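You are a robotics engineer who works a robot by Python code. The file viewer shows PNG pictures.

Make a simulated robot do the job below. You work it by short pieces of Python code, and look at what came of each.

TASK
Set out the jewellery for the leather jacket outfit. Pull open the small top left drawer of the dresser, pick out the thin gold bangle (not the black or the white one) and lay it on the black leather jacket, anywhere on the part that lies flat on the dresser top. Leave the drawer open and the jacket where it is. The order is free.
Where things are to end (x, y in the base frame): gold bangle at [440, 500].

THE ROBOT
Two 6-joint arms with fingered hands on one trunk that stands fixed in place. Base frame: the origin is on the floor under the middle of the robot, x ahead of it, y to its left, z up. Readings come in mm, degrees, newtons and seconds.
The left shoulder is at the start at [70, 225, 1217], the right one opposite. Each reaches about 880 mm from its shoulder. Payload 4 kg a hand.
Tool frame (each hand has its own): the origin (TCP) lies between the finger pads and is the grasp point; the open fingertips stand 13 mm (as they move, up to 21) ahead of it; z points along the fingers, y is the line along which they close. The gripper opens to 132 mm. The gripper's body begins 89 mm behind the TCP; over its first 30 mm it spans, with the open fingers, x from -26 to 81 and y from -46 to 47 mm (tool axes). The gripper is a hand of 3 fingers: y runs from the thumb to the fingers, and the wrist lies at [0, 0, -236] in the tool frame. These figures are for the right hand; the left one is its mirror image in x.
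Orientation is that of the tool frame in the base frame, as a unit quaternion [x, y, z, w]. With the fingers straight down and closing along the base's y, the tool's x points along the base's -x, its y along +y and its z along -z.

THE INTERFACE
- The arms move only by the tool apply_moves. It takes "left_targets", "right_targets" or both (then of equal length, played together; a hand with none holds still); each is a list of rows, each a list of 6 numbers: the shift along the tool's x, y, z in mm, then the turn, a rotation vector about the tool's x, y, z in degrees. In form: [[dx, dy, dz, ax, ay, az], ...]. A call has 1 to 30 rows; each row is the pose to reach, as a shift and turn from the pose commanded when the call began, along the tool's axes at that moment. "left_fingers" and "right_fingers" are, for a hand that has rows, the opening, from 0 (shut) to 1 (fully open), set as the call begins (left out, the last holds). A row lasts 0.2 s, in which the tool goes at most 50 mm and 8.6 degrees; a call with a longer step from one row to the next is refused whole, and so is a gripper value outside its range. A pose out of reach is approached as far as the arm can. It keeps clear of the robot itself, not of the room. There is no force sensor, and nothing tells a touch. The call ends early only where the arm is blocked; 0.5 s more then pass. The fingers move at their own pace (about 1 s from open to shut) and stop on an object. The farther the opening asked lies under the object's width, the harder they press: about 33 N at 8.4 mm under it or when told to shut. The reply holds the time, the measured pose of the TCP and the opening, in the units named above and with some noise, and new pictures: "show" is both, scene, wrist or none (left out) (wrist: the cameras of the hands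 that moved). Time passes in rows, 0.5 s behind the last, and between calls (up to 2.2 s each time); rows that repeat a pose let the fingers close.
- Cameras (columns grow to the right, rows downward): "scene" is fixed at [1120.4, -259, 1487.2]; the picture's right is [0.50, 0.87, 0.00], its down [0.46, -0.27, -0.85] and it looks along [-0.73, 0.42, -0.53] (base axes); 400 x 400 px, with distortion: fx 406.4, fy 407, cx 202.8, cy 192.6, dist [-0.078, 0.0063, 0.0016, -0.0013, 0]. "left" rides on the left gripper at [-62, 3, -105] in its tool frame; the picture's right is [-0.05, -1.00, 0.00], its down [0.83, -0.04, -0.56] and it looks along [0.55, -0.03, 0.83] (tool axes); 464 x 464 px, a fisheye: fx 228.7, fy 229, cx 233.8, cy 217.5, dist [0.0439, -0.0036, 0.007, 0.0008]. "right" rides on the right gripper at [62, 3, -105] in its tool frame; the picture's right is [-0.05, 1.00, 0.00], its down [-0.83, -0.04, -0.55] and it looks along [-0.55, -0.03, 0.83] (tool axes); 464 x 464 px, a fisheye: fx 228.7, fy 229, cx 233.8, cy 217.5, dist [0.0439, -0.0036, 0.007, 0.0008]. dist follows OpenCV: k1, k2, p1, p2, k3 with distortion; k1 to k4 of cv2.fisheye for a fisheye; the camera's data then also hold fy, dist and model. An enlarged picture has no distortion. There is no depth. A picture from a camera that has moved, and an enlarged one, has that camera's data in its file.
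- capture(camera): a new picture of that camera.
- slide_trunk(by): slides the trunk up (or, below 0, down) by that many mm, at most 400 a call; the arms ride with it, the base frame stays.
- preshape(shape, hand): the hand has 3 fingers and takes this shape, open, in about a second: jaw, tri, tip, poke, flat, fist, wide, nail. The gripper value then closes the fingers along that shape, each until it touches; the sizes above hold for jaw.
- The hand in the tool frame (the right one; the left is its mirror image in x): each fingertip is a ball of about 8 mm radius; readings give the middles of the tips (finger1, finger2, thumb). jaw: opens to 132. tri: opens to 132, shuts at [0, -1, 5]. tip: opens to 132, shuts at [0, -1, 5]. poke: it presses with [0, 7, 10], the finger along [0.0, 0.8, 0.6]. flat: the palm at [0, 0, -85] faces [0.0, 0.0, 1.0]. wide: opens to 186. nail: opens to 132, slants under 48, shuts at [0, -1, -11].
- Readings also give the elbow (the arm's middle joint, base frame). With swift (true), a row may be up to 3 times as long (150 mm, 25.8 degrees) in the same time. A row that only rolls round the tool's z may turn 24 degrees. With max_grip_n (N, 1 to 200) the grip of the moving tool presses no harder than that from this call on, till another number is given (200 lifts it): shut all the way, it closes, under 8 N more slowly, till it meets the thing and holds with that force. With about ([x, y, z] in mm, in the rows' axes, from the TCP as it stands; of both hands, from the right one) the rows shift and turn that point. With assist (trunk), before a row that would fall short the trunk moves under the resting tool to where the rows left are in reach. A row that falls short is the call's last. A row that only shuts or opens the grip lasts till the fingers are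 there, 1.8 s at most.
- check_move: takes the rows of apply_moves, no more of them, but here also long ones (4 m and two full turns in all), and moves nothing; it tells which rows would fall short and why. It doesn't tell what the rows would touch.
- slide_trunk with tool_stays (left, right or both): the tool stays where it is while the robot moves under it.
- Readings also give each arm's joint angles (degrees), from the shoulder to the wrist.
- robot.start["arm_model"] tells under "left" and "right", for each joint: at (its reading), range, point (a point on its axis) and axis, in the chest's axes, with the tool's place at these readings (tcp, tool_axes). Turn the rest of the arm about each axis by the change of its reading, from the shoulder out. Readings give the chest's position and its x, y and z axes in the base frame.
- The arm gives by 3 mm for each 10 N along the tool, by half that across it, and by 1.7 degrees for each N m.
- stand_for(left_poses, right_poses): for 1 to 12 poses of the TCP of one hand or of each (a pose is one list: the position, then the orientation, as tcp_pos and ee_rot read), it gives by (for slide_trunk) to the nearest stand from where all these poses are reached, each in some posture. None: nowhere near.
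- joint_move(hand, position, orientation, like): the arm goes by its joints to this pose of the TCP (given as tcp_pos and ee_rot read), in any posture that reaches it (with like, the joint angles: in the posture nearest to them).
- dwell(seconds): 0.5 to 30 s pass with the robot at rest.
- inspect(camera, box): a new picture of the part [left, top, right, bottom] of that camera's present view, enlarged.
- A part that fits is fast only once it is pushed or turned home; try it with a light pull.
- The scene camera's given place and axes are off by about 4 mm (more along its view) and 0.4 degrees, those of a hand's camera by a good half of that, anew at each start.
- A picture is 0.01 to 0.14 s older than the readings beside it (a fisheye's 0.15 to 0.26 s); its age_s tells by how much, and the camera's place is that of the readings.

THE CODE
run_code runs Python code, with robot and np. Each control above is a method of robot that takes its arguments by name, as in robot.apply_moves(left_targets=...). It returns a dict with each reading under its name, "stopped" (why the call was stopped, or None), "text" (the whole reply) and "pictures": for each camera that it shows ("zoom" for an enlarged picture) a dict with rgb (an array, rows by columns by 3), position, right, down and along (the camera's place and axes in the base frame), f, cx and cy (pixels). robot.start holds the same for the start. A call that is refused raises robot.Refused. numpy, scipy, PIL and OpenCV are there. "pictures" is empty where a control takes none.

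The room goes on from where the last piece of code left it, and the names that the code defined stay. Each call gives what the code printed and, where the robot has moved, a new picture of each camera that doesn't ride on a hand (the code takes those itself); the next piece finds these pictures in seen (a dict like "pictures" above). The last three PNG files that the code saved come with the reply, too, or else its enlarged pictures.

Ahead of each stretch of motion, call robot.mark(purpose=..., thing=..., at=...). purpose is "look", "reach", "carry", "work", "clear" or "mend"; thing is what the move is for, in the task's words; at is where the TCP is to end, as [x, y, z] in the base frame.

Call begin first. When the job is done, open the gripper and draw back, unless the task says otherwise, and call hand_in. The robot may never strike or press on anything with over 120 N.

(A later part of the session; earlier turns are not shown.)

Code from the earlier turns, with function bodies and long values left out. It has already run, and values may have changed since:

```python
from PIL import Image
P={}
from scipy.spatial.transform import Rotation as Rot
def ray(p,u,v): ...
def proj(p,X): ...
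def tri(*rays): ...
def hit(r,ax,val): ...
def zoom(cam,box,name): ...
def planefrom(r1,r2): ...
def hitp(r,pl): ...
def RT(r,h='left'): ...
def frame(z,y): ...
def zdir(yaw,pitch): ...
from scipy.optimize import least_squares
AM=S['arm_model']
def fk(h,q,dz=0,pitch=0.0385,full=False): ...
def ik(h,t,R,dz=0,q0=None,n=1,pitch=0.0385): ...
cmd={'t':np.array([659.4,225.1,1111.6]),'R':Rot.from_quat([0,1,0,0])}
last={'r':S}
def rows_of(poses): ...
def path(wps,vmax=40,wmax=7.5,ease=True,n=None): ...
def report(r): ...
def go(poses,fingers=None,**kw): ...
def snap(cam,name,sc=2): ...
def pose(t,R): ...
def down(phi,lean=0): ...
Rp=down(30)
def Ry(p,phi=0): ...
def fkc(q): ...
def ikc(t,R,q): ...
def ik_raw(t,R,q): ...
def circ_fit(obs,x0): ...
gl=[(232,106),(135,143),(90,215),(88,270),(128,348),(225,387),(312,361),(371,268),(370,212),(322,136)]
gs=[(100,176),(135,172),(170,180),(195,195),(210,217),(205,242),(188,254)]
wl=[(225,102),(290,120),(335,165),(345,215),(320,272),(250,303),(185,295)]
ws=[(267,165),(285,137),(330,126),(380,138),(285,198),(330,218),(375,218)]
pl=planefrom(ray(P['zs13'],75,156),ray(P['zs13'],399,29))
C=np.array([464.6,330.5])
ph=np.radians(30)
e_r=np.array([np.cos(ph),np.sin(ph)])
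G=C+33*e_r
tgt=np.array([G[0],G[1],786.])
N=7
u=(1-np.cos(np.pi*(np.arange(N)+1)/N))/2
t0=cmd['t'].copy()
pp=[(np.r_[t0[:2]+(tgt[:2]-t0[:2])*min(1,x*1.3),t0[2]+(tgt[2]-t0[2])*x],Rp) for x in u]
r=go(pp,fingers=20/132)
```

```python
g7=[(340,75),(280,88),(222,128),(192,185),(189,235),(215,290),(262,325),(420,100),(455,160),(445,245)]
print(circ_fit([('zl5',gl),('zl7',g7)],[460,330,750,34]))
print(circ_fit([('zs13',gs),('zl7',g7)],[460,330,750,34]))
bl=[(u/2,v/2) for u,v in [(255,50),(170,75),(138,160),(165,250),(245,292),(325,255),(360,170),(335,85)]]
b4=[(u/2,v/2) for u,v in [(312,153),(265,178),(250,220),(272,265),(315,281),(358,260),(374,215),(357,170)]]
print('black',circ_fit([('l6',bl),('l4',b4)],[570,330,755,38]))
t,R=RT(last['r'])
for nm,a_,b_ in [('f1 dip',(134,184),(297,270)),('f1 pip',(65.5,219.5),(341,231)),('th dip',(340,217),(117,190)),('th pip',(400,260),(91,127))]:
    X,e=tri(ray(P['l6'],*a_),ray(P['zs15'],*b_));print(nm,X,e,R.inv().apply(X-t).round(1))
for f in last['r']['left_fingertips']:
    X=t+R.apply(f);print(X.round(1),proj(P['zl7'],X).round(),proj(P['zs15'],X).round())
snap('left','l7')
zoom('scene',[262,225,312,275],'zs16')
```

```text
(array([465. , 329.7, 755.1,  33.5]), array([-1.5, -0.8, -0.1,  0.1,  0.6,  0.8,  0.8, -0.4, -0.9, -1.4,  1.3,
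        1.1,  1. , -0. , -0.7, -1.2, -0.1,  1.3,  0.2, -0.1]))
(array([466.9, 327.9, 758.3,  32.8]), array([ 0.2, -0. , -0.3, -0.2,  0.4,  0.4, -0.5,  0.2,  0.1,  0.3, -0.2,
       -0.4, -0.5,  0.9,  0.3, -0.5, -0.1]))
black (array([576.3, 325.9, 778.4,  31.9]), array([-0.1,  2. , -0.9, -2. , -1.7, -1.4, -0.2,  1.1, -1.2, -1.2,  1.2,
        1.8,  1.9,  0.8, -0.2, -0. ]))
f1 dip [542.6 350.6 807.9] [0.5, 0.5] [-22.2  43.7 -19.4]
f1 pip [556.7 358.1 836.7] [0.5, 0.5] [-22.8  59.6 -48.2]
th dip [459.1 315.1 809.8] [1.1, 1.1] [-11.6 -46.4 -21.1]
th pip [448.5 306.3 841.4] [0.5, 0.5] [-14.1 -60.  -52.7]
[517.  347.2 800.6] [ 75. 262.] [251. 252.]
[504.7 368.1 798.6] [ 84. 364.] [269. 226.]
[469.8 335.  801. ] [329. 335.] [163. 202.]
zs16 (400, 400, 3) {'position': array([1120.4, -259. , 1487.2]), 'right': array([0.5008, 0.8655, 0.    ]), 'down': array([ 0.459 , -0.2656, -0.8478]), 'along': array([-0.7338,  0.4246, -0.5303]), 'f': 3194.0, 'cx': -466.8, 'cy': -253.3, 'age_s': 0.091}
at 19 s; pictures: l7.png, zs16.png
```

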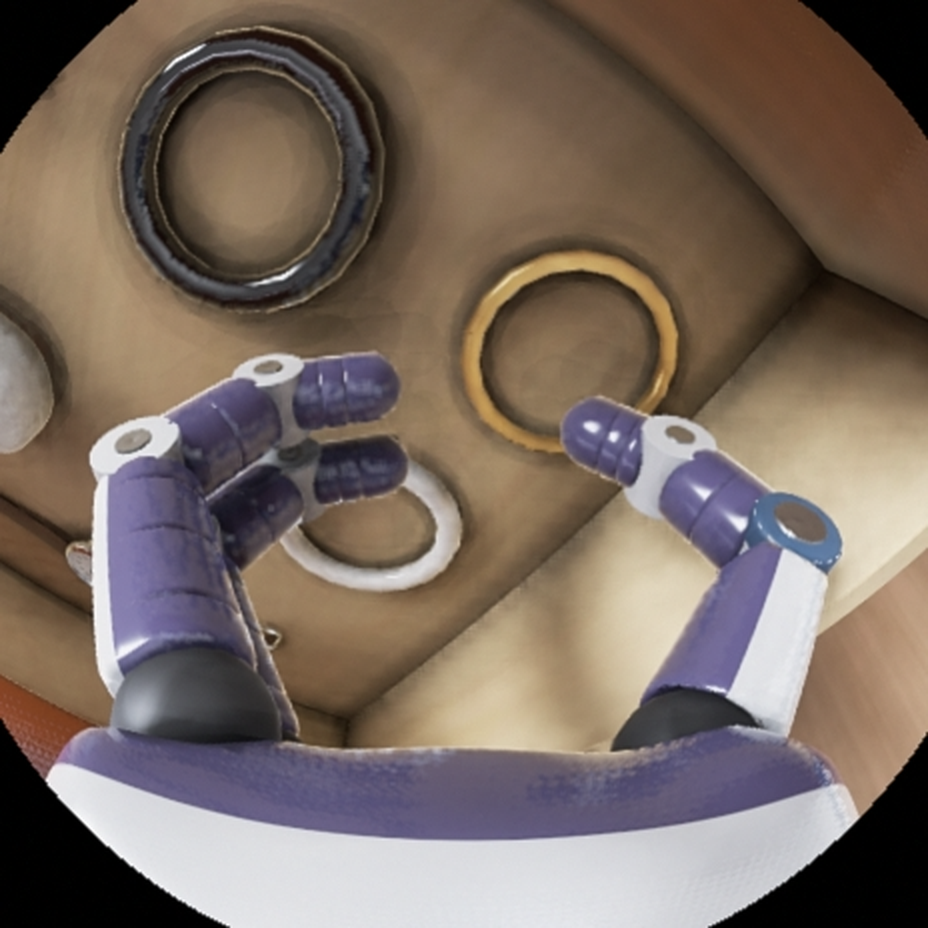

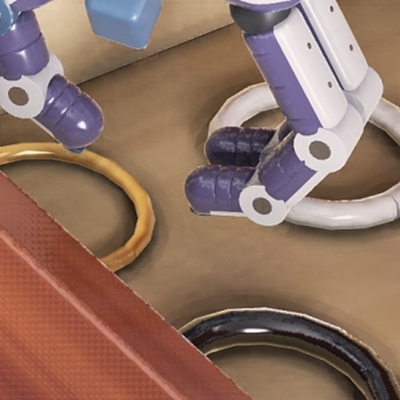

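```python
print('seam',tri(ray(P['zl5'],82,214),ray(P['zl7'],183,179),ray(P['zs13'],197,247)))
def circ2(n,pts,z):
    X=np.array([hit(ray(P[n],*q),2,z)[:2] for q in pts])
    s=least_squares(lambda x:np.hypot(*(X-x[:2]).T)-x[2],np.r_[X.mean(0),35]);return s.x.round(1)
bo=[(u/2,v/2) for u,v in [(255,28),(160,60),(120,165),(155,268),(245,310),(338,272),(383,170),(352,72)]]
wo=[(u/2,v/2) for u,v in [(425,467),(455,500),(462,535),(440,572),(385,590),(320,575),(285,545)]]
for z in (756,759): print(z,'black outer',circ2('l7',bo,z+1),'white outer',circ2('l7',wo,z),'gold',circ2('zl7',g7,z-1.5))
B=circ2('l7',bo,759);Wh=circ2('l7',wo,758);Cg=circ2('zl7',g7,756)[:2]
for phi in (30,34,37,40,43):
    Rq=down(phi);e=np.array([np.cos(np.radians(phi)),np.sin(np.radians(phi))]);g=np.r_[Cg+32*e,0]
    pts=[(g+Rq.apply([x,y,0]))[:2] for x in (-22,22) for y in np.arange(20,51,2)]
    print(phi,g.round(1),'black',round(min(np.linalg.norm(p-B[:2]) for p in pts)-B[2],1),'white',round(min(np.linalg.norm(p-Wh[:2]) for p in pts)-Wh[2],1))
```

```text
seam (array([499.4, 337.9, 759.6]), [1.7, 1.6, 1.5])
756 black outer [586.3 330.3  44. ] white outer [490.9 435.4  42.6] gold [465.2 328.9  33.8]
759 black outer [585.1 329.5  43. ] white outer [491.7 432.4  41.6] gold [466.5 328.1  33. ]
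30 [493.6 344.5   0. ] black -0.5 white 14.1
34 [492.4 346.4   0. ] black 3.9 white 8.7
37 [491.5 347.8   0. ] black 7.6 white 4.5
40 [490.4 349.1   0. ] black 11.5 white 0.3
43 [489.3 350.3   0. ] black 15.6 white -3.8
at 19 s; pictures: none, as the robot has not moved
```

```python
Rg=down(36)
g=np.array([492.4,347.6])
robot.mark(purpose='reach',thing='thin gold bangle',at=[492.4,347.6,750.])
pp=[(np.r_[492.8,347.3,777],down(33)),(np.r_[g,765],Rg),(np.r_[g,757],Rg),(np.r_[g,752],Rg),(np.r_[g,749],Rg)]
r=go(pp,fingers=16/132)
snap('left','l8')
zoom('left',[170,130,330,290],'zl8')
zoom('scene',[255,225,305,275],'zs17')
```

```text
t 20.8 stopped None tcp [494.3 348.  753.1] err [1.9 0.4 4.1] rot err [-0.3 -0.1 -0.3] gap 16.2 
 tips [[-12.2, 15.3, -12.7], [11.4, 15.5, -12.6], [0.7, -17.3, -12.6]] q [126.5, 26.5, 0.0, 103.7, -39.2, -23.8, 50.5] chest [20.5, -0.8, 1127.9]
zl8 (464, 464, 3) {'position': array([533.3, 299.1, 856.6]), 'right': array([-0.7797, -0.6261,  0.0013]), 'down': array([-0.5208,  0.6497,  0.5537]), 'along': array([-0.3476,  0.4311, -0.8327]), 'f': 605.1, 'cx': 181.5, 'cy': 255.4, 'age_s': 0.218}
zs17 (400, 400, 3) {'position': array([1120.4, -259. , 1487.2]), 'right': array([0.5008, 0.8655, 0.    ]), 'down': array([ 0.459 , -0.2656, -0.8478]), 'along': array([-0.7338,  0.4246, -0.5303]), 'f': 3199.4, 'cx': -411.8, 'cy': -253.8, 'age_s': 0.098}
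at 21 s; pictures: scene, l8.png, zl8.png, zs17.png
```

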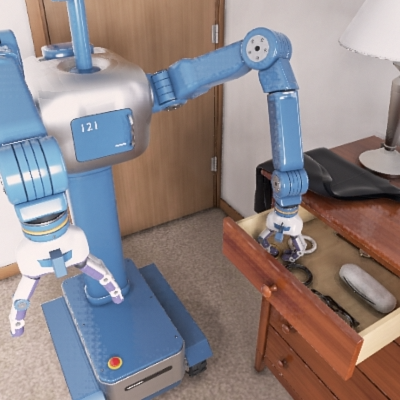

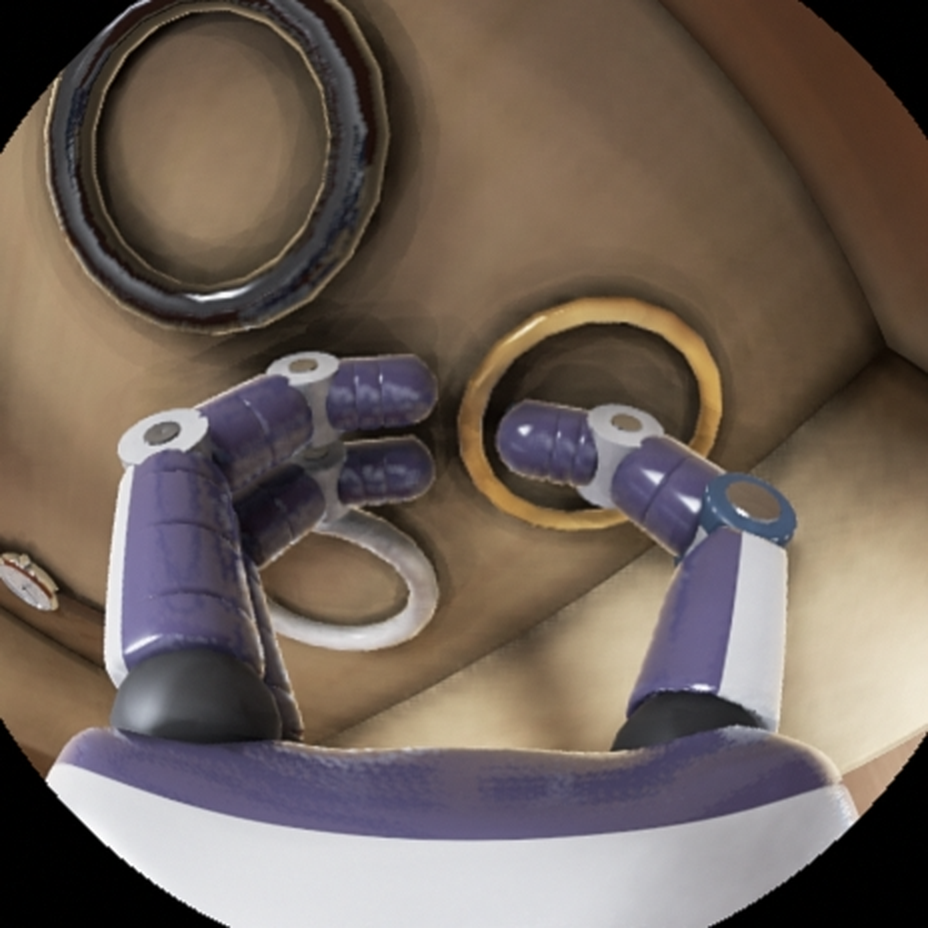

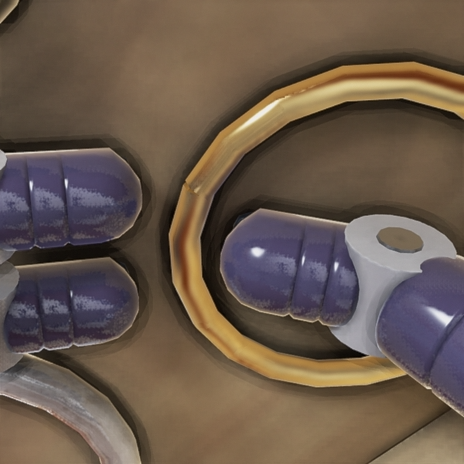

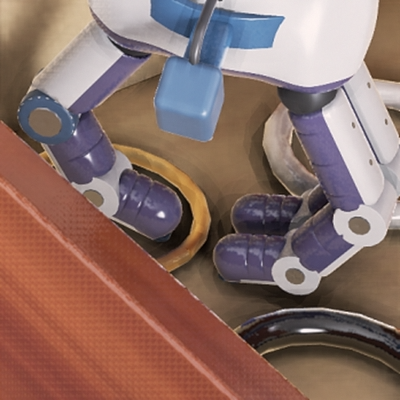

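```python
g8=[(u/2,v/2) for u,v in [(600,310),(545,322),(500,356),(475,400),(472,445),(495,490),(535,516),(580,521),(660,320),(700,362),(712,412)]]
t,R=RT(last['r'])
for z in (753,755,757,759):
    c=circ2('l8',g8,z);print(z,c,R.inv().apply(np.r_[c[:2],z]-t).round(1),'l7',circ2('zl7',g7,z),'l4',circ2('zl5',gl,z),'scene',circ2('zs13',gs,z))
print(circ_fit([('zl5',gl),('l8',g8)],[460,330,750,34]))
print(circ_fit([('zs13',gs),('l8',g8)],[460,330,750,34]))
zoom('scene',[272,240,302,270],'zs18')
zoom('left',[200,165,280,245],'zl9')
```

```text
753 [463.4 329.4  34.8] [  3.  -35.9   0.1] l7 [464.5 329.2  34.1] l4 [464.2 331.4  33.6] scene [462.2 332.3  33. ]
755 [464.7 328.7  34.1] [  1.6 -35.3  -1.8] l7 [465.4 328.7  33.6] l4 [464.6 330.8  33.3] scene [464.  330.6  32.9]
757 [466.1 328.2  33.4] [  0.4 -34.5  -3.8] l7 [466.3 328.3  33.1] l4 [465.1 330.3  33. ] scene [465.8 329.   32.8]
759 [467.5 327.6  32.8] [ -0.9 -33.7  -5.8] l7 [467.2 327.8  32.7] l4 [465.5 329.8  32.8] scene [467.6 327.5  32.7]
(array([465.1, 329.5, 755.5,  33.6]), array([-1.6, -0.9, -0.1,  0.1,  0.6,  0.7,  0.6, -0.6, -1.1, -1.6,  0.8,
        1.1,  0.6,  0. , -0.5, -0.8, -0.2, -0.4,  1.3,  0.6,  1.5]))
(array([467.3, 327.6, 758.8,  32.8]), array([ 0.2, -0.1, -0.4, -0.2,  0.3,  0.4, -0.6, -0.2,  0.4,  0.2,  0. ,
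       -0.2, -0.2,  0.4,  0. ,  0.1, -0.6,  0.5]))
zs18 (400, 400, 3) {'position': array([1120.4, -259. , 1487.2]), 'right': array([0.5008, 0.8655, 0.    ]), 'down': array([ 0.459 , -0.2656, -0.8478]), 'along': array([-0.7338,  0.4246, -0.5303]), 'f': 5311.1, 'cx': -907.5, 'cy': -619.0, 'age_s': 0.098}
zl9 (464, 464, 3) {'position': array([533.3, 299.1, 856.6]), 'right': array([-0.7797, -0.6261,  0.0013]), 'down': array([-0.5208,  0.6497,  0.5537]), 'along': array([-0.3476,  0.4311, -0.8327]), 'f': 1292.3, 'cx': 195.1, 'cy': 305.3, 'age_s': 0.218}
at 21 s; pictures: zs18.png, zl9.png
```

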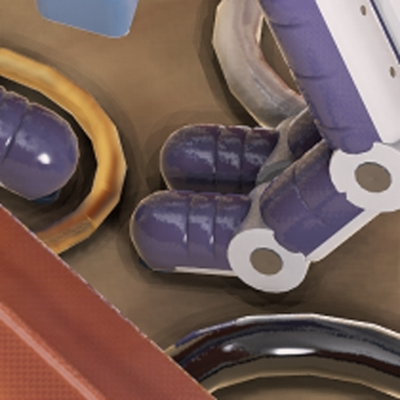

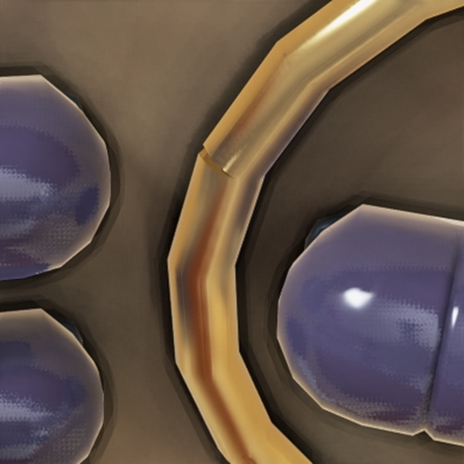

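```python
r=go([(cmd['t'],cmd['R'])],fingers=0.0,max_grip_n=5)
snap('left','l9')
zoom('left',[190,140,340,290],'zl10')
zoom('scene',[255,225,305,275],'zs19')
```

```text
t 21.5 stopped None tcp [494.  346.5 753. ] err [ 1.6 -1.1  4. ] rot err [-0.3 -0.1 -0.3] gap 5.5 
 tips [[-12.2, 10.4, -10.6], [11.9, 9.9, -11.3], [-0.1, -10.8, -12.2]] q [126.6, 26.5, 0.0, 103.6, -39.1, -23.9, 50.3] chest [20.6, -1.0, 1127.8]
zl10 (464, 464, 3) {'position': array([533.7, 298.4, 856.4]), 'right': array([-7.801e-01, -6.256e-01,  3.000e-04]), 'down': array([-0.5219,  0.651 ,  0.5512]), 'along': array([-0.345 ,  0.4299, -0.8344]), 'f': 640.9, 'cx': 131.1, 'cy': 239.9, 'age_s': 0.188}
zs19 (400, 400, 3) {'position': array([1120.4, -259. , 1487.2]), 'right': array([0.5008, 0.8655, 0.    ]), 'down': array([ 0.459 , -0.2656, -0.8478]), 'along': array([-0.7338,  0.4246, -0.5303]), 'f': 3199.4, 'cx': -411.8, 'cy': -253.8, 'age_s': 0.101}
at 21 s; pictures: scene, l9.png, zl10.png, zs19.png
```

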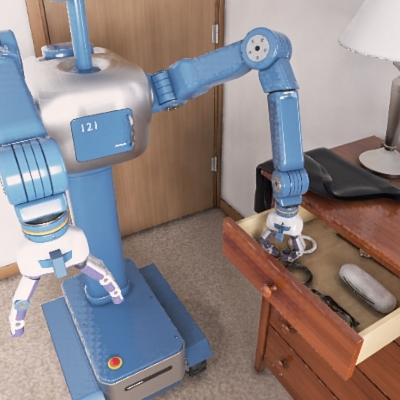

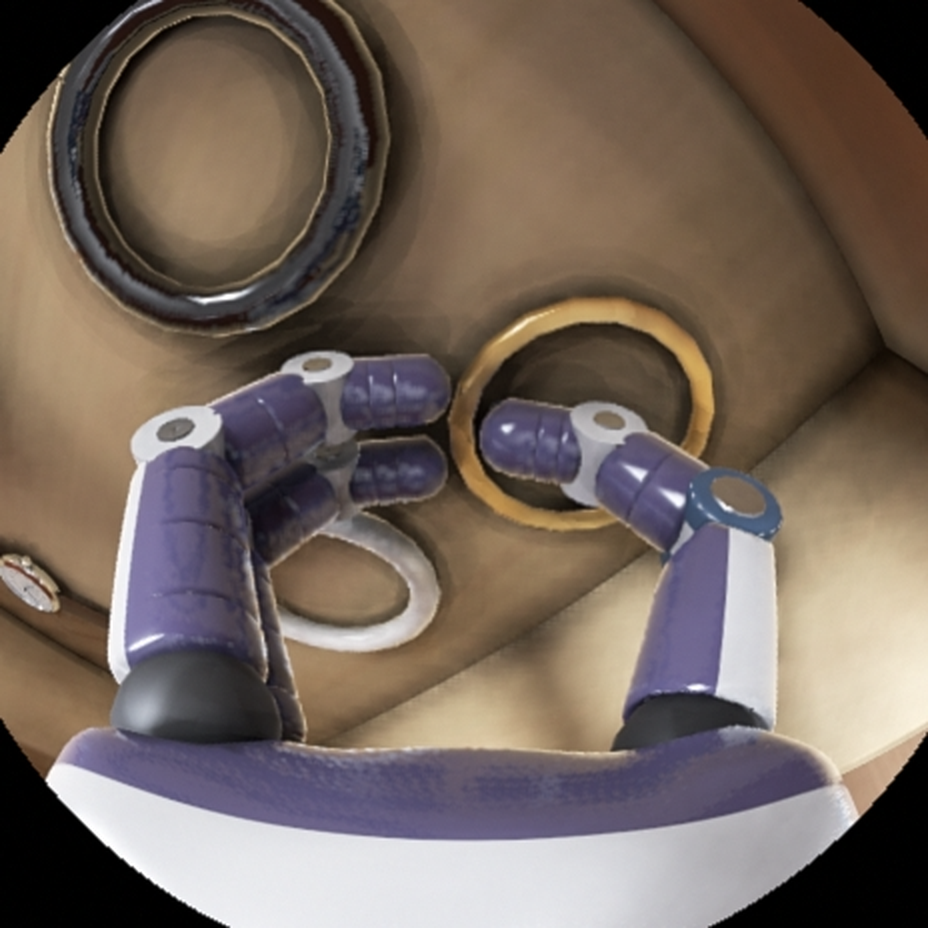

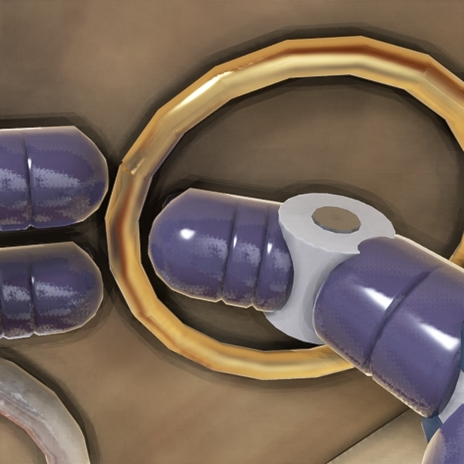

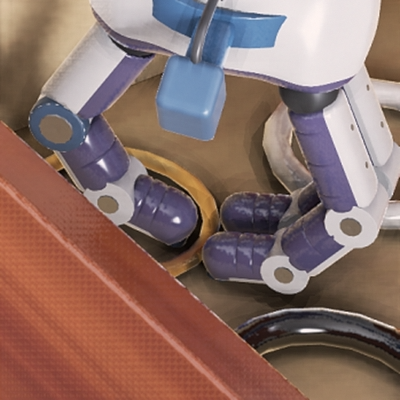

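```python
zoom('left',[190,140,340,290],'zl11')
zoom('left',[200,165,280,245],'zl12')
zoom('scene',[272,240,302,270],'zs20')
```

```text
zl11 (464, 464, 3) {'position': array([533.7, 298.4, 856.4]), 'right': array([-7.801e-01, -6.256e-01,  3.000e-04]), 'down': array([-0.5219,  0.651 ,  0.5512]), 'along': array([-0.345 ,  0.4299, -0.8344]), 'f': 640.9, 'cx': 131.1, 'cy': 239.9, 'age_s': 0.188}
zl12 (464, 464, 3) {'position': array([533.7, 298.4, 856.4]), 'right': array([-7.801e-01, -6.256e-01,  3.000e-04]), 'down': array([-0.5219,  0.651 ,  0.5512]), 'along': array([-0.345 ,  0.4299, -0.8344]), 'f': 1292.3, 'cx': 195.1, 'cy': 305.3, 'age_s': 0.188}
zs20 (400, 400, 3) {'position': array([1120.4, -259. , 1487.2]), 'right': array([0.5008, 0.8655, 0.    ]), 'down': array([ 0.459 , -0.2656, -0.8478]), 'along': array([-0.7338,  0.4246, -0.5303]), 'f': 5311.1, 'cx': -907.5, 'cy': -619.0, 'age_s': 0.101}
at 21 s; pictures: zl11.png, zl12.png, zs20.png
```

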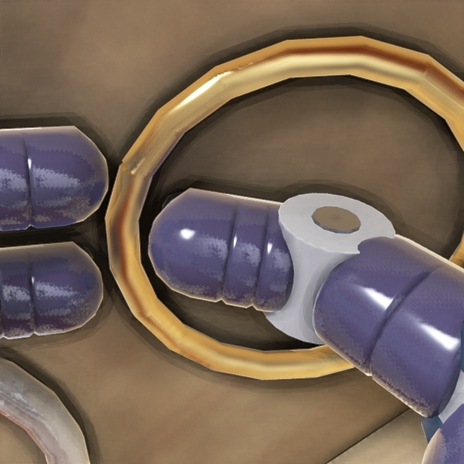

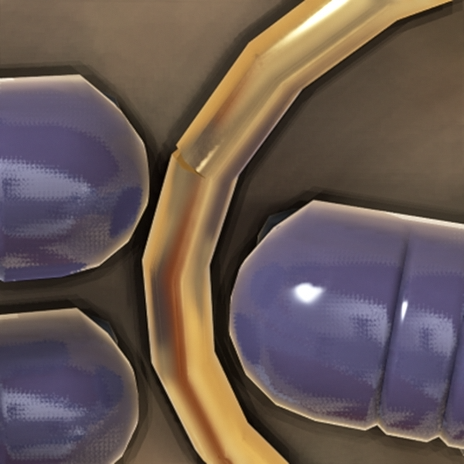

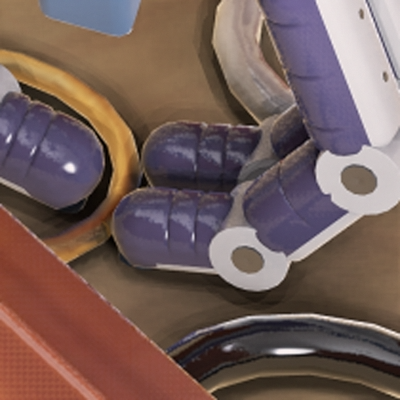

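```python
robot.mark(purpose='carry',thing='thin gold bangle',at=[467.,520.,950.])
t0=cmd['t'].copy()
pp=[(t0+[0,0,d],Rg) for d in (0,0,5,13,21,29,37,45)]
r=go(pp)
snap('left','l10')
zoom('left',[190,140,340,290],'zl13')
zoom('scene',[245,205,312,272],'zs21')
```

```text
t 23.7 stopped None tcp [493.5 348.1 793.9] err [ 1.1  0.5 -0.1] rot err [-0.3 -0.1 -0.3] gap 2.0 
 tips [[-12.2, 7.9, -11.3], [11.7, 7.2, -11.0], [0.1, -10.3, -11.5]] q [134.0, 28.3, 0.0, 106.5, -40.8, -29.3, 51.3] chest [22.5, 0.1, 1127.6]
zl13 (464, 464, 3) {'position': array([533.4, 299.9, 901. ]), 'right': array([-0.7794, -0.6266,  0.0043]), 'down': array([-0.5201,  0.6508,  0.5531]), 'along': array([-0.3494,  0.4289, -0.833 ]), 'f': 640.9, 'cx': 131.1, 'cy': 239.9, 'age_s': 0.199}
zs21 (400, 400, 3) {'position': array([1120.4, -259. , 1487.2]), 'right': array([0.5008, 0.8655, 0.    ]), 'down': array([ 0.459 , -0.2656, -0.8478]), 'along': array([-0.7338,  0.4246, -0.5303]), 'f': 2392.4, 'cx': -248.7, 'cy': -72.0, 'age_s': 0.111}
at 24 s; pictures: scene, l10.png, zl13.png, zs21.png
```

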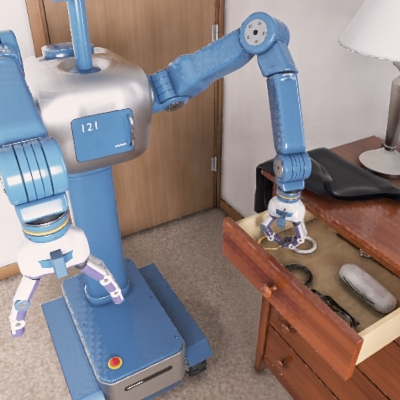

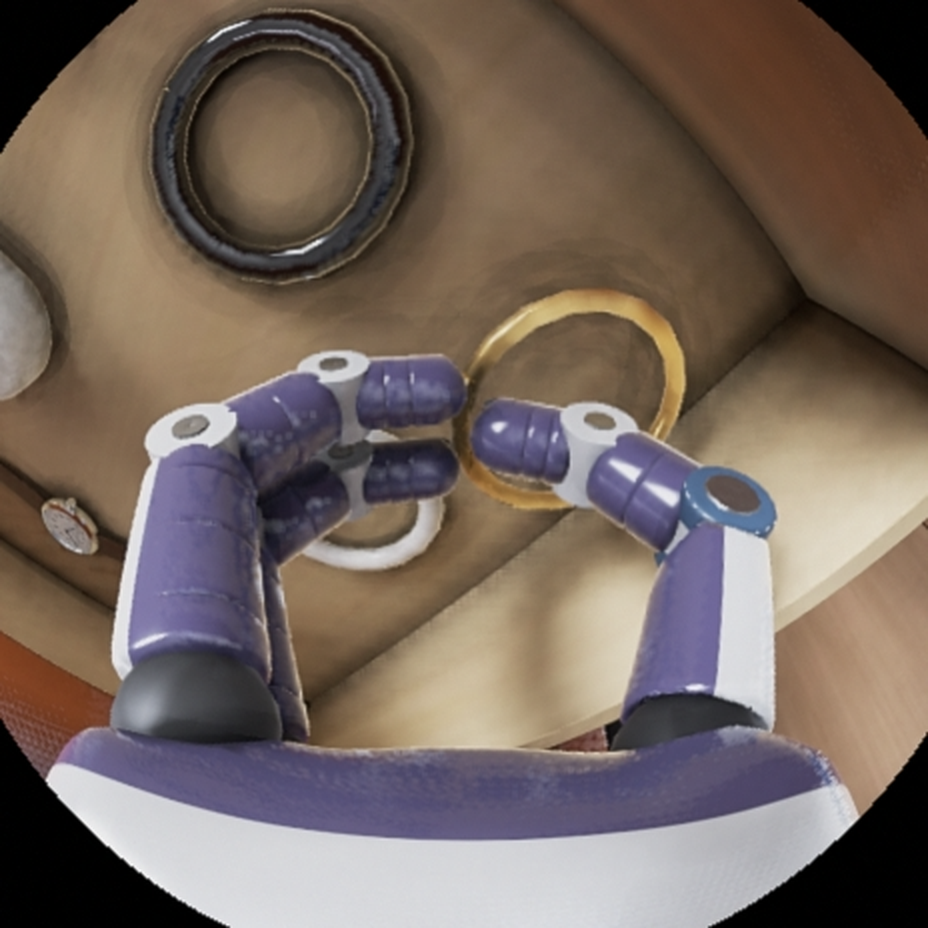

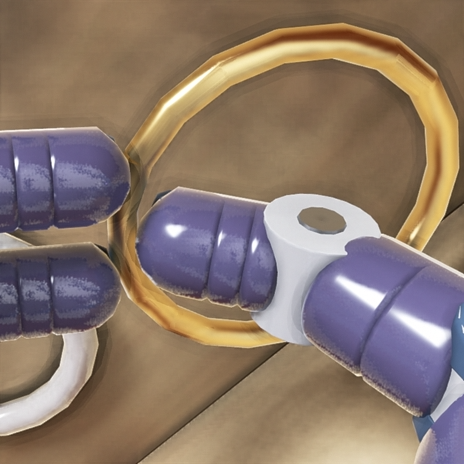

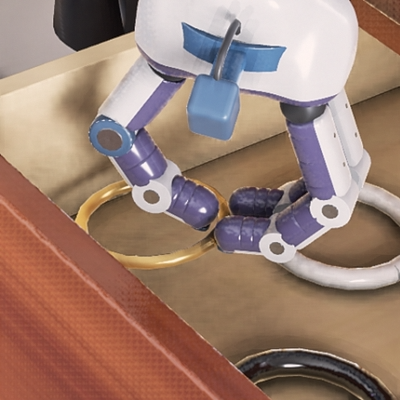

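```python
def ring_fit(obs,x0,Rr=33):
    # x: centre(3), tilt about base x,y
    th=np.linspace(0,2*np.pi,721)
    def pts(x):
        return x[:3]+Rot.from_rotvec([x[3],x[4],0]).apply(np.c_[Rr*np.cos(th),Rr*np.sin(th),0*th])
    def f(x):
        X=pts(x);out=[]
        for n,qs in obs:
            for q in qs:
                o,d=ray(P[n],*q);out.append(np.linalg.norm(np.cross(X-o,d),axis=1).min())
        return out
    s=least_squares(f,x0,x_scale=[1,1,1,.03,.03]);n=Rot.from_rotvec([s.x[3],s.x[4],0]).apply([0,0,1])
    return s.x[:3],n,np.round(s.fun,1),pts(s.x)
o1=[(330,41),(260,54),(190,100),(145,155),(122,230),(140,295),(185,325),(240,335),(400,60),(438,120),(438,190),(420,235)]
o2=[(120,190),(92,203),(82,222),(100,250),(135,263),(175,258),(205,245),(222,205),(205,189)]
t,R=RT(last['r'])
c,n,e,X=ring_fit([('zl13',o1),('zs21',o2)],np.array([467,328,790,0.1,-0.2]))
print(c,n,e);ct=R.inv().apply(c-t);nt=R.inv().apply(n);print('tool',ct.round(1),nt.round(2),'lowest',X[:,2].min()-t[2])
from PIL import ImageDraw
p=P['zs12'];im=Image.fromarray(p['rgb']).resize((1000,1000),Image.LANCZOS);d=ImageDraw.Draw(im)
for z,col in ((915,'red'),(935,'yellow'),(955,'cyan')):
    pts=[tuple(proj(p,[440+33*np.cos(a_),500+33*np.sin(a_),z])*2.5) for a_ in np.linspace(0,2*np.pi,40)];d.line(pts,fill=col)
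for x in range(350,651,50):
    for y in range(450,701,50):
        u,v=proj(p,[x,y,920])*2.5;d.ellipse([u-2,v-2,u+2,v+2],fill='lime');d.text((u+3,v),f'{x},{y}',fill='lime')
im.save('jk.png')
```

```text
[468.50094846 331.03584054 791.89779849] [-0.17991479 -0.10905951  0.97761787] [0.1 0.1 0.6 0.5 0.1 1.1 0.5 0.5 0.5 0.  0.6 1.2 1.6 0.1 0.5 0.6 0.9 0.2
 0.  0.6 0.5]
tool [  0.8 -30.3   2.1] [ 0.01 -0.21 -0.98] lowest -8.94496825605654
at 24 s; pictures: jk.png
```

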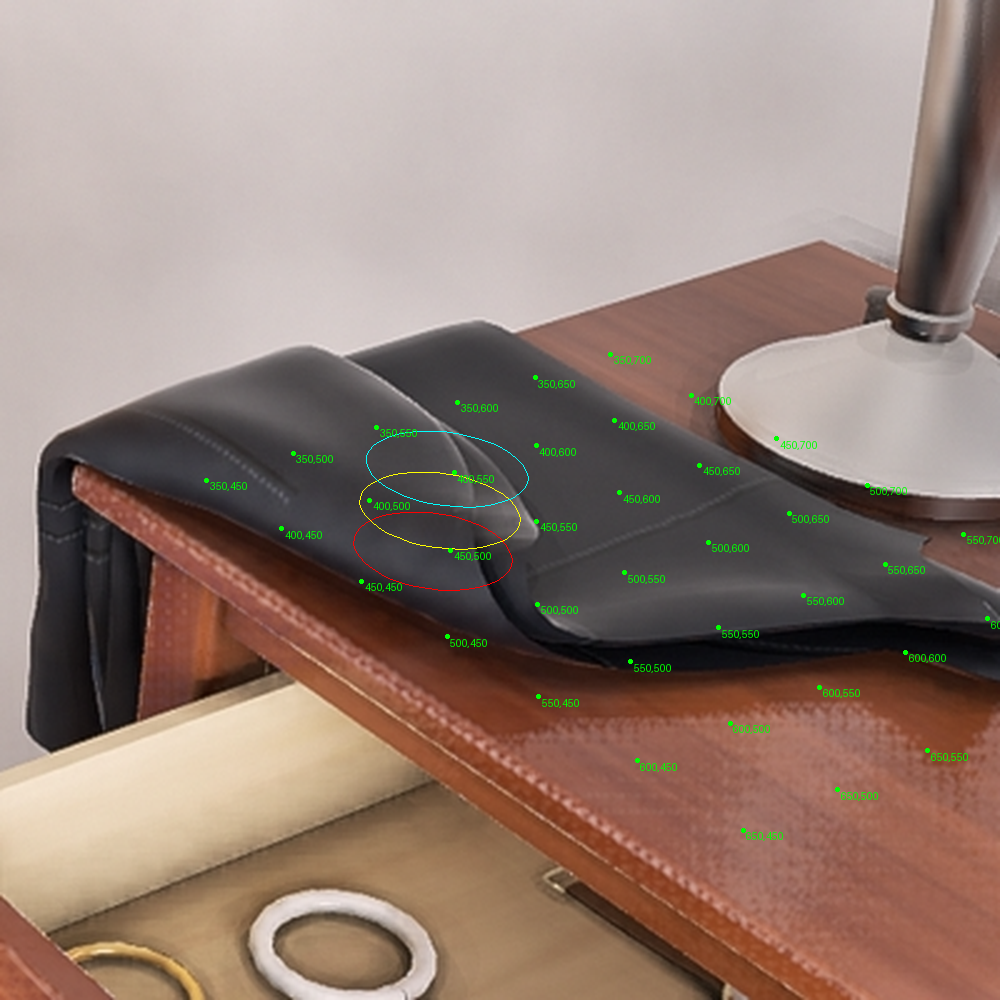

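```python
zoom('scene',[325,0,400,75],'zs22')
sh_s=[(339.5,40),(345,47),(360,53.5),(380,58.5),(398,61)]
sh_l3=[(u/2,v/2) for u,v in [(412,688),(420,668),(450,652),(490,643),(560,645),(600,658),(615,668)]]
sh_l1=[(u/2,v/2) for u,v in [(408,715),(430,688),(470,672),(520,666),(600,675),(635,688)]]
print(circ_fit([('s3',sh_s),('l3',sh_l3),('l1',sh_l1)],[465,780,1260,180]))
print('stem top',tri(ray(P['l3'],264,335),ray(P['s3'],401,65)))
```

```text
zs22 (400, 400, 3) {'position': array([1120.4, -259. , 1487.2]), 'right': array([0.5008, 0.8655, 0.    ]), 'down': array([ 0.459 , -0.2656, -0.8478]), 'along': array([-0.7338,  0.4246, -0.5303]), 'f': 1992.3, 'cx': -608.9, 'cy': 984.5, 'age_s': 0.111}
(array([ 474.1,  750.4, 1267.5,  194.9]), array([ -3.8,  -1.5,   3.7,   3.7,  -4.9,  -4.3,   0.1,  -9.3, -13.7,
        -4.4,   0.2,  -1.9,   4.5,  11. ,   7.1,   1.9,   4.8,   6.9]))
stem top (array([ 469.7,  732.6, 1216.2]), [9.4, 9.4])
at 24 s; pictures: zs22.png
```

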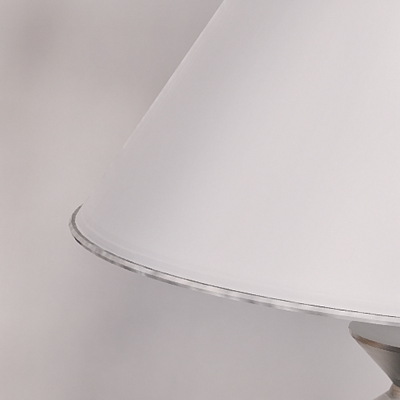

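```python
pp=path([([491,334,850],down(29)),([486,336,935],down(14)),([476,385,1005],down(-2))],vmax=24,wmax=5)
c=robot.check_move(left_targets=rows_of(pp))['text'];print(len(pp),c)
if 'every row is in reach' in c:
    r=go(pp)
    print(r['left_elbow'])
    snap('left','l11')
    zoom('left',[150,180,350,380],'zl14')
    zoom('scene',[250,110,350,210],'zs23')
```

```text
11 every row is in reach
left fingertips at the last pose, as now bent (base frame): [[483.0, 373.0, 1016.0], [484.0, 397.0, 1016.0], [465.0, 386.0, 1017.0]]
t 27.0 stopped None tcp [ 475.2  384.9 1004.9] err [-0.8 -0.1 -0.1] rot err [-0.2 -0.5 -0.1] gap 2.0 
 tips [[-12.2, 7.9, -11.3], [12.0, 9.2, -11.5], [0.1, -10.3, -11.5]] q [167.0, 37.9, 0.0, 106.7, -41.9, -62.7, 9.2] chest [22.3, 0.2, 1127.6]
[155.7, 420.5, 1369.2]
zl14 (464, 464, 3) {'position': array([ 475.6,  322.1, 1109.3]), 'right': array([-0.9999, -0.0136, -0.0071]), 'down': array([-0.0153,  0.8335,  0.5525]), 'along': array([-0.0016,  0.5525, -0.8336]), 'f': 418.6, 'cx': 188.8, 'cy': 77.2, 'age_s': 0.214}
zs23 (400, 400, 3) {'position': array([1120.4, -259. , 1487.2]), 'right': array([0.5008, 0.8655, 0.    ]), 'down': array([ 0.459 , -0.2656, -0.8478]), 'along': array([-0.7338,  0.4246, -0.5303]), 'f': 1590.2, 'cx': -185.2, 'cy': 329.7, 'age_s': 0.094}
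at 27 s; pictures: scene, l11.png, zl14.png, zs23.png
```

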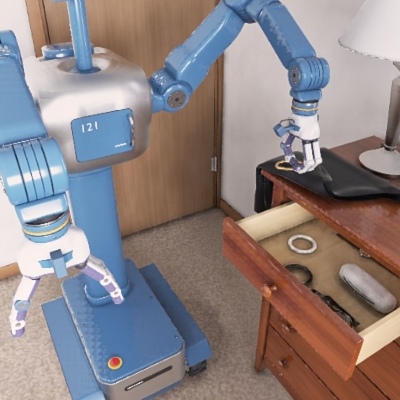

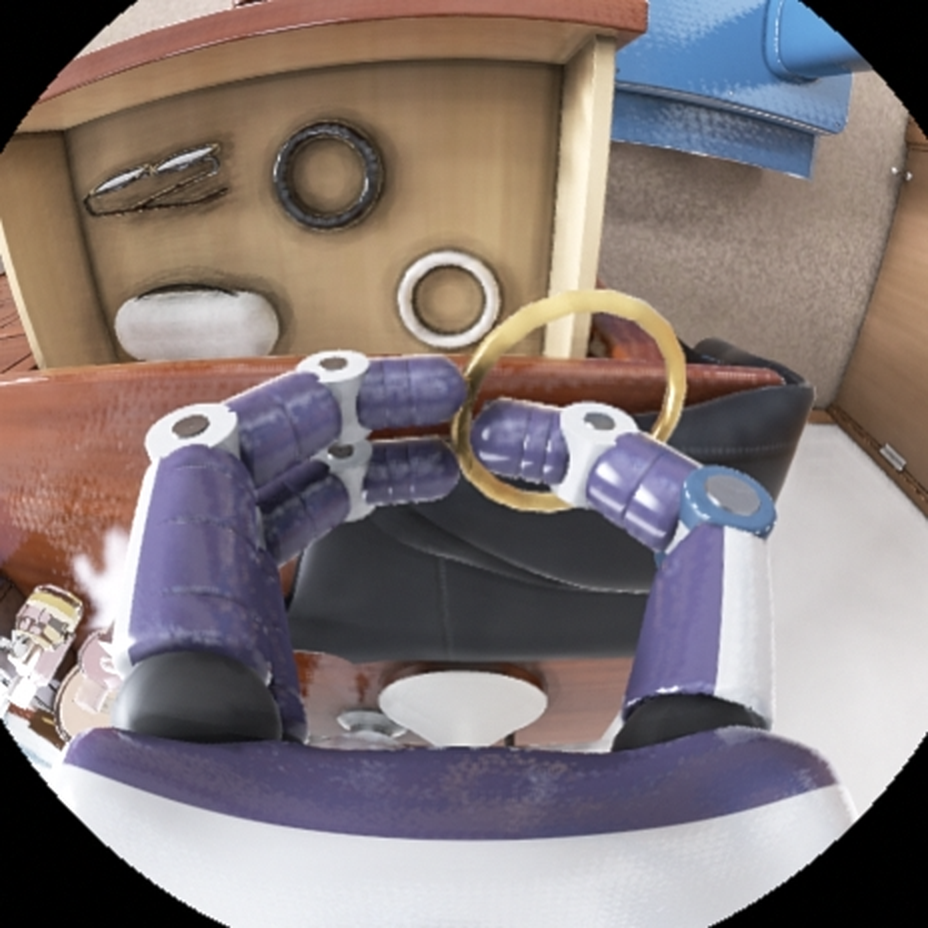

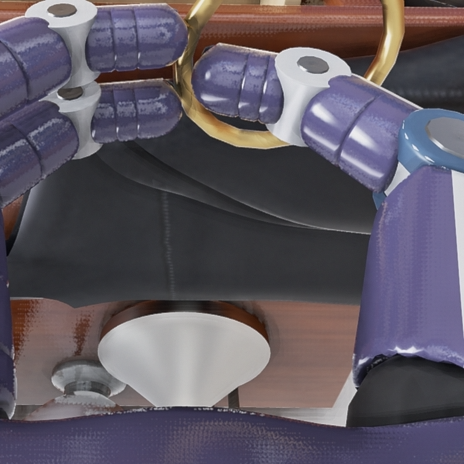

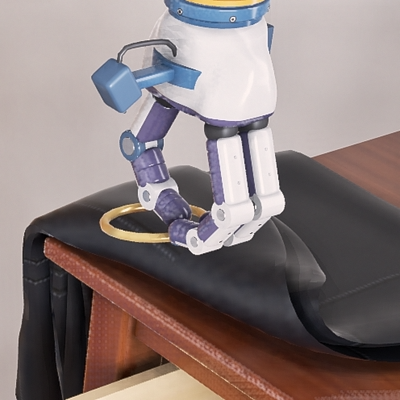

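```python
def enh(n,out,lo=20,hi=130,sc=2,pts=None):
    g=P[n]['rgb'].astype(float).mean(2);g=np.clip((g-lo)/(hi-lo),0,1)**0.8*255
    im=Image.fromarray(g.astype(np.uint8)).resize((g.shape[1]*sc,g.shape[0]*sc),Image.BICUBIC).convert('RGB')
    if pts:
        d=ImageDraw.Draw(im)
        for X,col,lab in pts:
            u,v=proj(P[n],X)*sc;d.ellipse([u-2,v-2,u+2,v+2],fill=col);d.text((u+3,v),lab,fill=col)
    im.save(out)
zoom('left',[160,225,340,345],'zl15')
zoom('scene',[290,140,360,210],'zs24')
enh('zl15','e1.png',35,95);enh('zs24','e2.png');enh('zs12','e3.png')
```

```text
zl15 (464, 464, 3) {'position': array([ 475.6,  322.1, 1109.3]), 'right': array([-0.9999, -0.0136, -0.0071]), 'down': array([-0.0153,  0.8335,  0.5525]), 'along': array([-0.0016,  0.5525, -0.8336]), 'f': 505.8, 'cx': 185.8, 'cy': 56.7, 'age_s': 0.214}
zs24 (400, 400, 3) {'position': array([1120.4, -259. , 1487.2]), 'right': array([0.5008, 0.8655, 0.    ]), 'down': array([ 0.459 , -0.2656, -0.8478]), 'along': array([-0.7338,  0.4246, -0.5303]), 'f': 2258.7, 'cx': -487.1, 'cy': 299.7, 'age_s': 0.094}
at 27 s; pictures: e1.png, e2.png, e3.png
```

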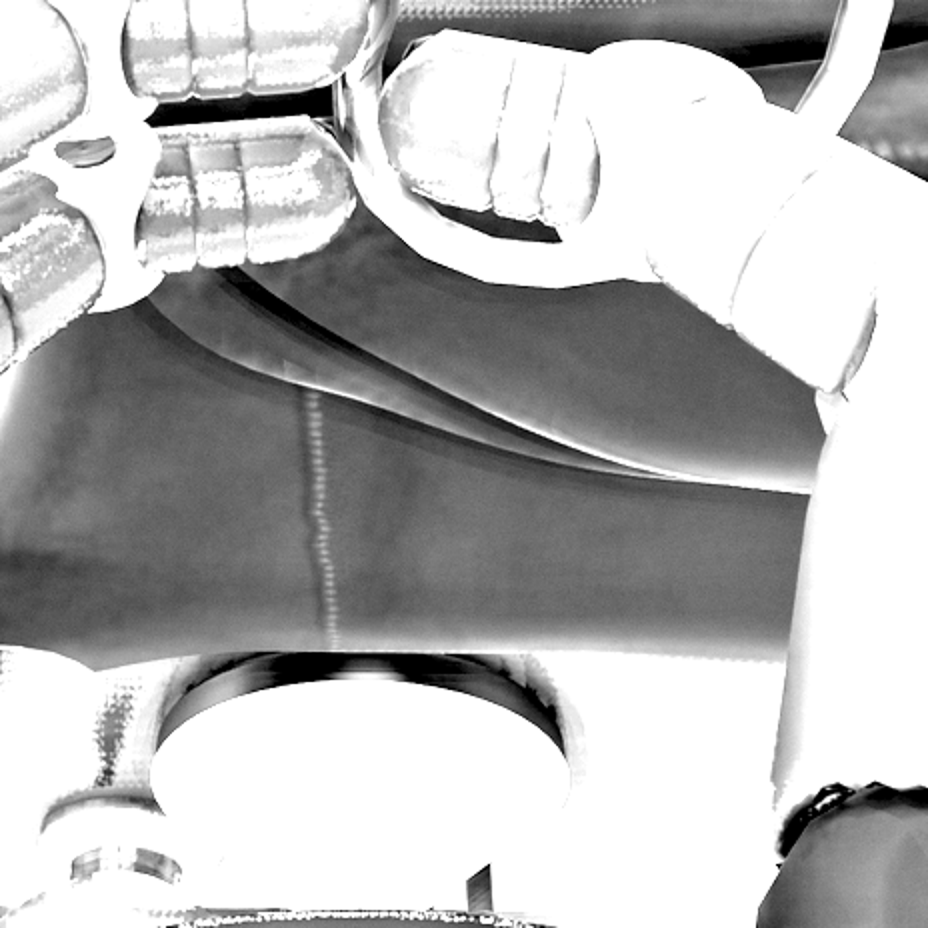

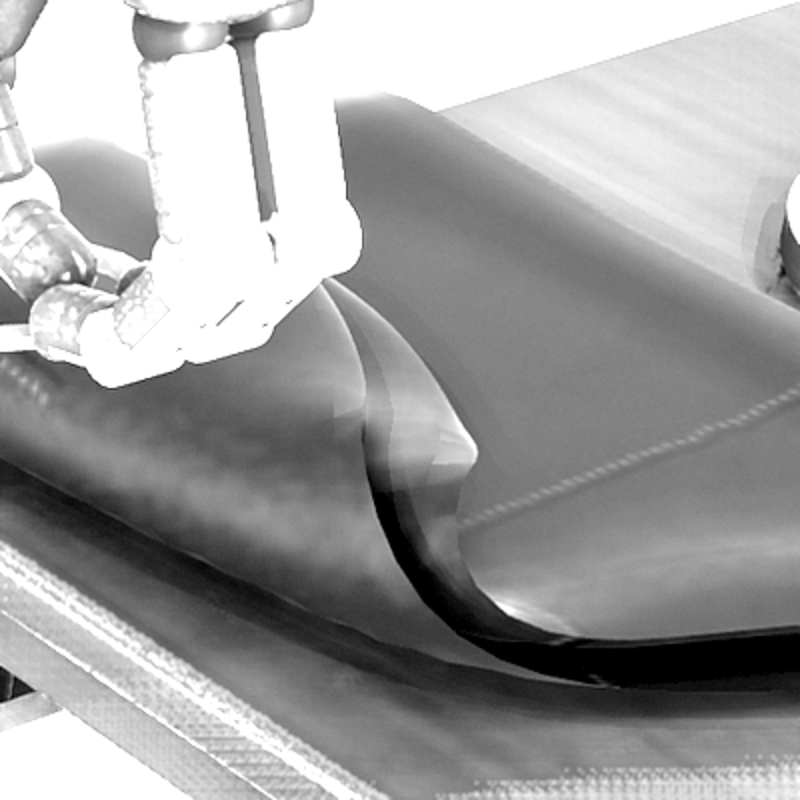

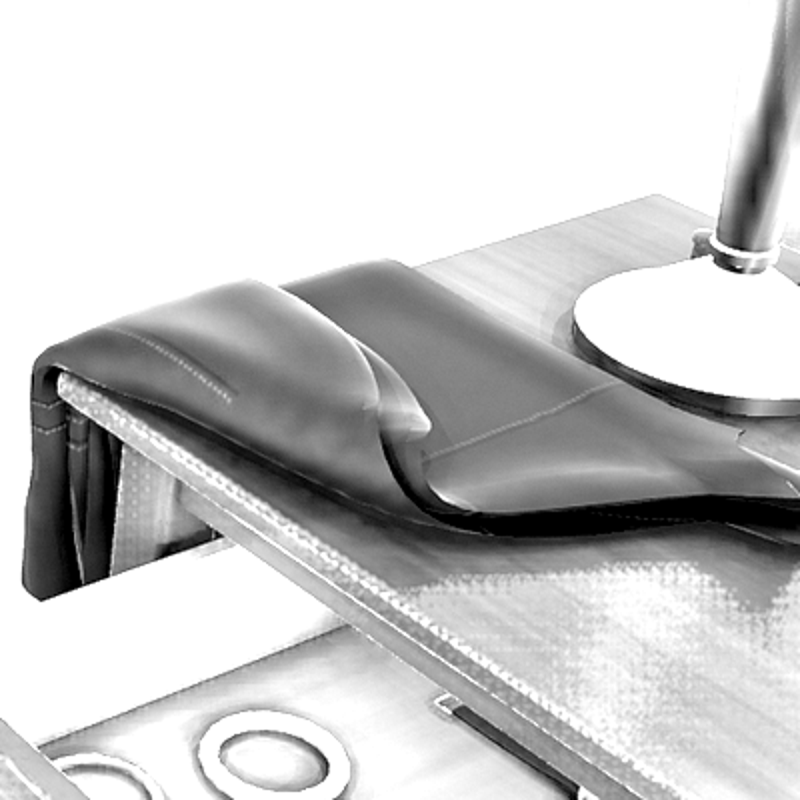

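```python
def curve(n1,p1,n2,p2,s1=2,s2=2):
    p2=np.array(p2,float)/s2;dense=np.vstack([np.linspace(a_,b_,40) for a_,b_ in zip(p2,p2[1:])])
    rs=[ray(P[n2],*q) for q in dense]
    for q in p1:
        r1=ray(P[n1],q[0]/s1,q[1]/s1)
        sd=np.array([ (r2[0]-r1[0])@np.cross(r1[1],r2[1])/np.linalg.norm(np.cross(r1[1],r2[1])) for r2 in rs])
        ii=np.where(np.sign(sd[1:])!=np.sign(sd[:-1]))[0]
        if len(ii)==0: ii=[np.abs(sd).argmin()]
        print('  ',q,[tri(r1,rs[i]) for i in ii])
print('A');curve('zl15',[(240,268),(300,310),(400,370),(500,415),(600,455),(700,482),(810,492)],'zs12',[(255,281),(300,300),(340,328),(365,360),(379,400),(381,430),(395,470),(420,500),(450,520)])
print('B');curve('zl15',[(148,298),(200,345),(290,380),(400,412),(500,447),(600,470)],'zs12',[(340,328),(360,340),(390,365),(415,395),(431,427),(423,445),(423,470),(440,498)])
print('C');curve('zl15',[(312,392),(318,480),(325,560),(335,645)],'zs12',[(425,457),(500,430),(560,408),(615,383)])
print('D');curve('l11',[(680,447),(710,449),(740,450),(770,449),(795,447)],'zs12',[(108,330),(140,338),(180,362),(232,400)])
print('E');curve('l11',[(690,408),(740,392),(790,385)],'zs12',[(60,365),(110,390),(180,415),(250,452),(320,490),(400,520)])
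print('top edge');curve('l11',[(100,368),(300,357),(520,357),(720,368)],'zs12',[(62,376),(400,598),(690,795)])
print('top corner',tri(ray(P['l11'],390,376/2),ray(P['zs12'],29.5,188)))
```

```text
A
   (240, 268) [(array([500.8, 458.1, 960.1]), [0.1, 0.1])]
   (300, 310) [(array([489. , 467. , 962.4]), [0.0, 0.0])]
   (400, 370) [(array([ 472.8,  385.6, 1051.5]), [0.1, 0.1]), (array([468.5, 484.8, 961.5]), [0.0, 0.0])]
   (500, 415) [(array([ 461.4,  407.2, 1037.9]), [0.0, 0.0]), (array([445.6, 502.3, 958.3]), [0.0, 0.0])]
   (600, 455) [(array([ 442.7,  439.5, 1017.6]), [0.1, 0.1]), (array([421.4, 515.7, 958.2]), [0.0, 0.0])]
   (700, 482) [(array([398.2, 520.8, 961.3]), [0.0, 0.0]), (array([393.7, 532.4, 952.6]), [0.0, 0.0])]
   (810, 492) [(array([374.6, 518.9, 964.9]), [0.0, 0.0]), (array([329.3, 607.1, 900.2]), [0.0, 0.0])]
B
   (148, 298) [(array([519.6, 465.8, 960.9]), [0.0, 0.0])]
   (200, 345) [(array([510.2, 478.7, 961. ]), [0.0, 0.0])]
   (290, 380) [(array([492.8, 499.2, 951.9]), [0.0, 0.0])]
   (400, 412) [(array([467. , 522.4, 941.1]), [0.1, 0.1])]
   (500, 447) [(array([440.7, 537.6, 939.1]), [0.0, 0.0])]
   (600, 470) [(array([410. , 559.7, 928.9]), [0.0, 0.0])]
C
   (312, 392) [(array([489.6, 528.4, 929.3]), [0.4, 0.4])]
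   (318, 480) [(array([488.7, 565.8, 928.6]), [0.3, 0.3])]
   (325, 560) [(array([487.2, 605.6, 927.7]), [0.1, 0.1])]
   (335, 645) [(array([484.4, 651.1, 929. ]), [0.1, 0.1])]
D
   (680, 447) [(array([381.7, 429.4, 954.3]), [0.1, 0.1])]
   (710, 449) [(array([364.4, 431.5, 952.4]), [0.3, 0.3])]
   (740, 450) [(array([346. , 433.3, 950.6]), [0.3, 0.3])]
   (770, 449) [(array([318.8, 439.6, 940.6]), [0.1, 0.1])]
   (795, 447) [(array([300.2, 443.4, 934.9]), [3.5, 3.5])]
E
   (690, 408) [(array([361. , 429.3, 918.9]), [0.5, 0.5])]
   (740, 392) [(array([334.6, 418.2, 920. ]), [0.2, 0.2])]
   (790, 385) [(array([303.7, 412.1, 920.5]), [0.0, 0.0])]
top edge
   (100, 368) [(array([669.5, 401.8, 929.5]), [0.6, 0.6])]
   (300, 357) [(array([549.8, 400.5, 929.8]), [0.5, 0.5])]
   (520, 357) [(array([452.6, 400. , 928.8]), [1.3, 1.3])]
   (720, 368) [(array([352.5, 402.3, 924.6]), [2.2, 2.2])]
top corner (array([308.2, 409.1, 916.1]), [0.6, 0.6])
at 27 s; pictures: none, as the robot has not moved
```

```python
o1=[(330,41),(260,54),(190,100),(145,155),(122,230),(140,295),(185,325),(240,335),(400,60),(438,120),(438,190),(420,235)]
Cgoal=np.array([433,488.])
qn2=last['r']['left_joint angles']
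for phi in (0,-15,-30):
    Rq=down(phi);off=Rq.apply(ct)
    for z in (1000,980,960,930):
        T=np.r_[Cgoal-off[:2],z]
        AM['left']['range'][0][1]=190
        e,q=ikc(T,Rq,qn2);AM['left']['range'][0][1]=170
        pts=fk('left',q,-90,full=True);el,wr=pts[3],pts[5]
        seg=np.linspace(el,wr,20);rim=np.array([[474+195*np.cos(a_),750+195*np.sin(a_),1267] for a_ in np.linspace(0,6.283,120)])
        dmin=np.linalg.norm(seg[:,None]-rim[None],axis=2).min()
        print(phi,T.round(),e,q,'axis to rim',round(dmin),robot.check_move(left_targets=rows_of([(T,Rq)]))['text'].split('\n')[0][:200])
```

```text
0 [ 463.  487. 1000.] 0.0 [171.3  56.8   0.   97.1 -58.  -76.3   6.1] axis to rim 75 every row is in reach
0 [463. 487. 980.] 0.0 [169.9  58.6   0.   98.2 -60.2 -74.6   7.2] axis to rim 83 every row is in reach
0 [463. 487. 960.] 0.0 [168.3  60.1   0.   99.1 -62.3 -72.8   8.2] axis to rim 93 every row is in reach
0 [463. 487. 930.] 0.0 [165.2  61.9   0.  100.  -64.8 -69.6   9.4] axis to rim 109 every row is in reach
-15 [ 462.  479. 1000.] 0.0 [171.6  56.3   0.   98.5 -57.8 -75.9  -7.8] axis to rim 82 every row is in reach
-15 [462. 479. 980.] 0.0 [170.2  58.1   0.   99.6 -60.  -74.2  -6.6] axis to rim 89 every row is in reach
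-15 [462. 479. 960.] 0.0 [168.5  59.6   0.  100.4 -62.1 -72.3  -5.5] axis to rim 98 every row is in reach
-15 [462. 479. 930.] 0.0 [165.4  61.4   0.  101.4 -64.7 -69.2  -4.3] axis to rim 112 every row is in reach
-30 [ 459.  472. 1000.] 0.0 [172.4  56.4   0.  100.1 -58.2 -75.9 -21.3] axis to rim 88 every row is in reach
-30 [459. 472. 980.] 0.0 [171.1  58.3   0.  101.2 -60.5 -74.2 -20.1] axis to rim 95 every row is in reach
-30 [459. 472. 960.] 0.0 [169.4  59.9   0.  102.1 -62.7 -72.5 -19. ] axis to rim 103 every row is in reach
-30 [459. 472. 930.] 0.0 [166.3  61.7   0.  103.  -65.5 -69.4 -17.8] axis to rim 116 every row is in reach
at 27 s; pictures: scene
```

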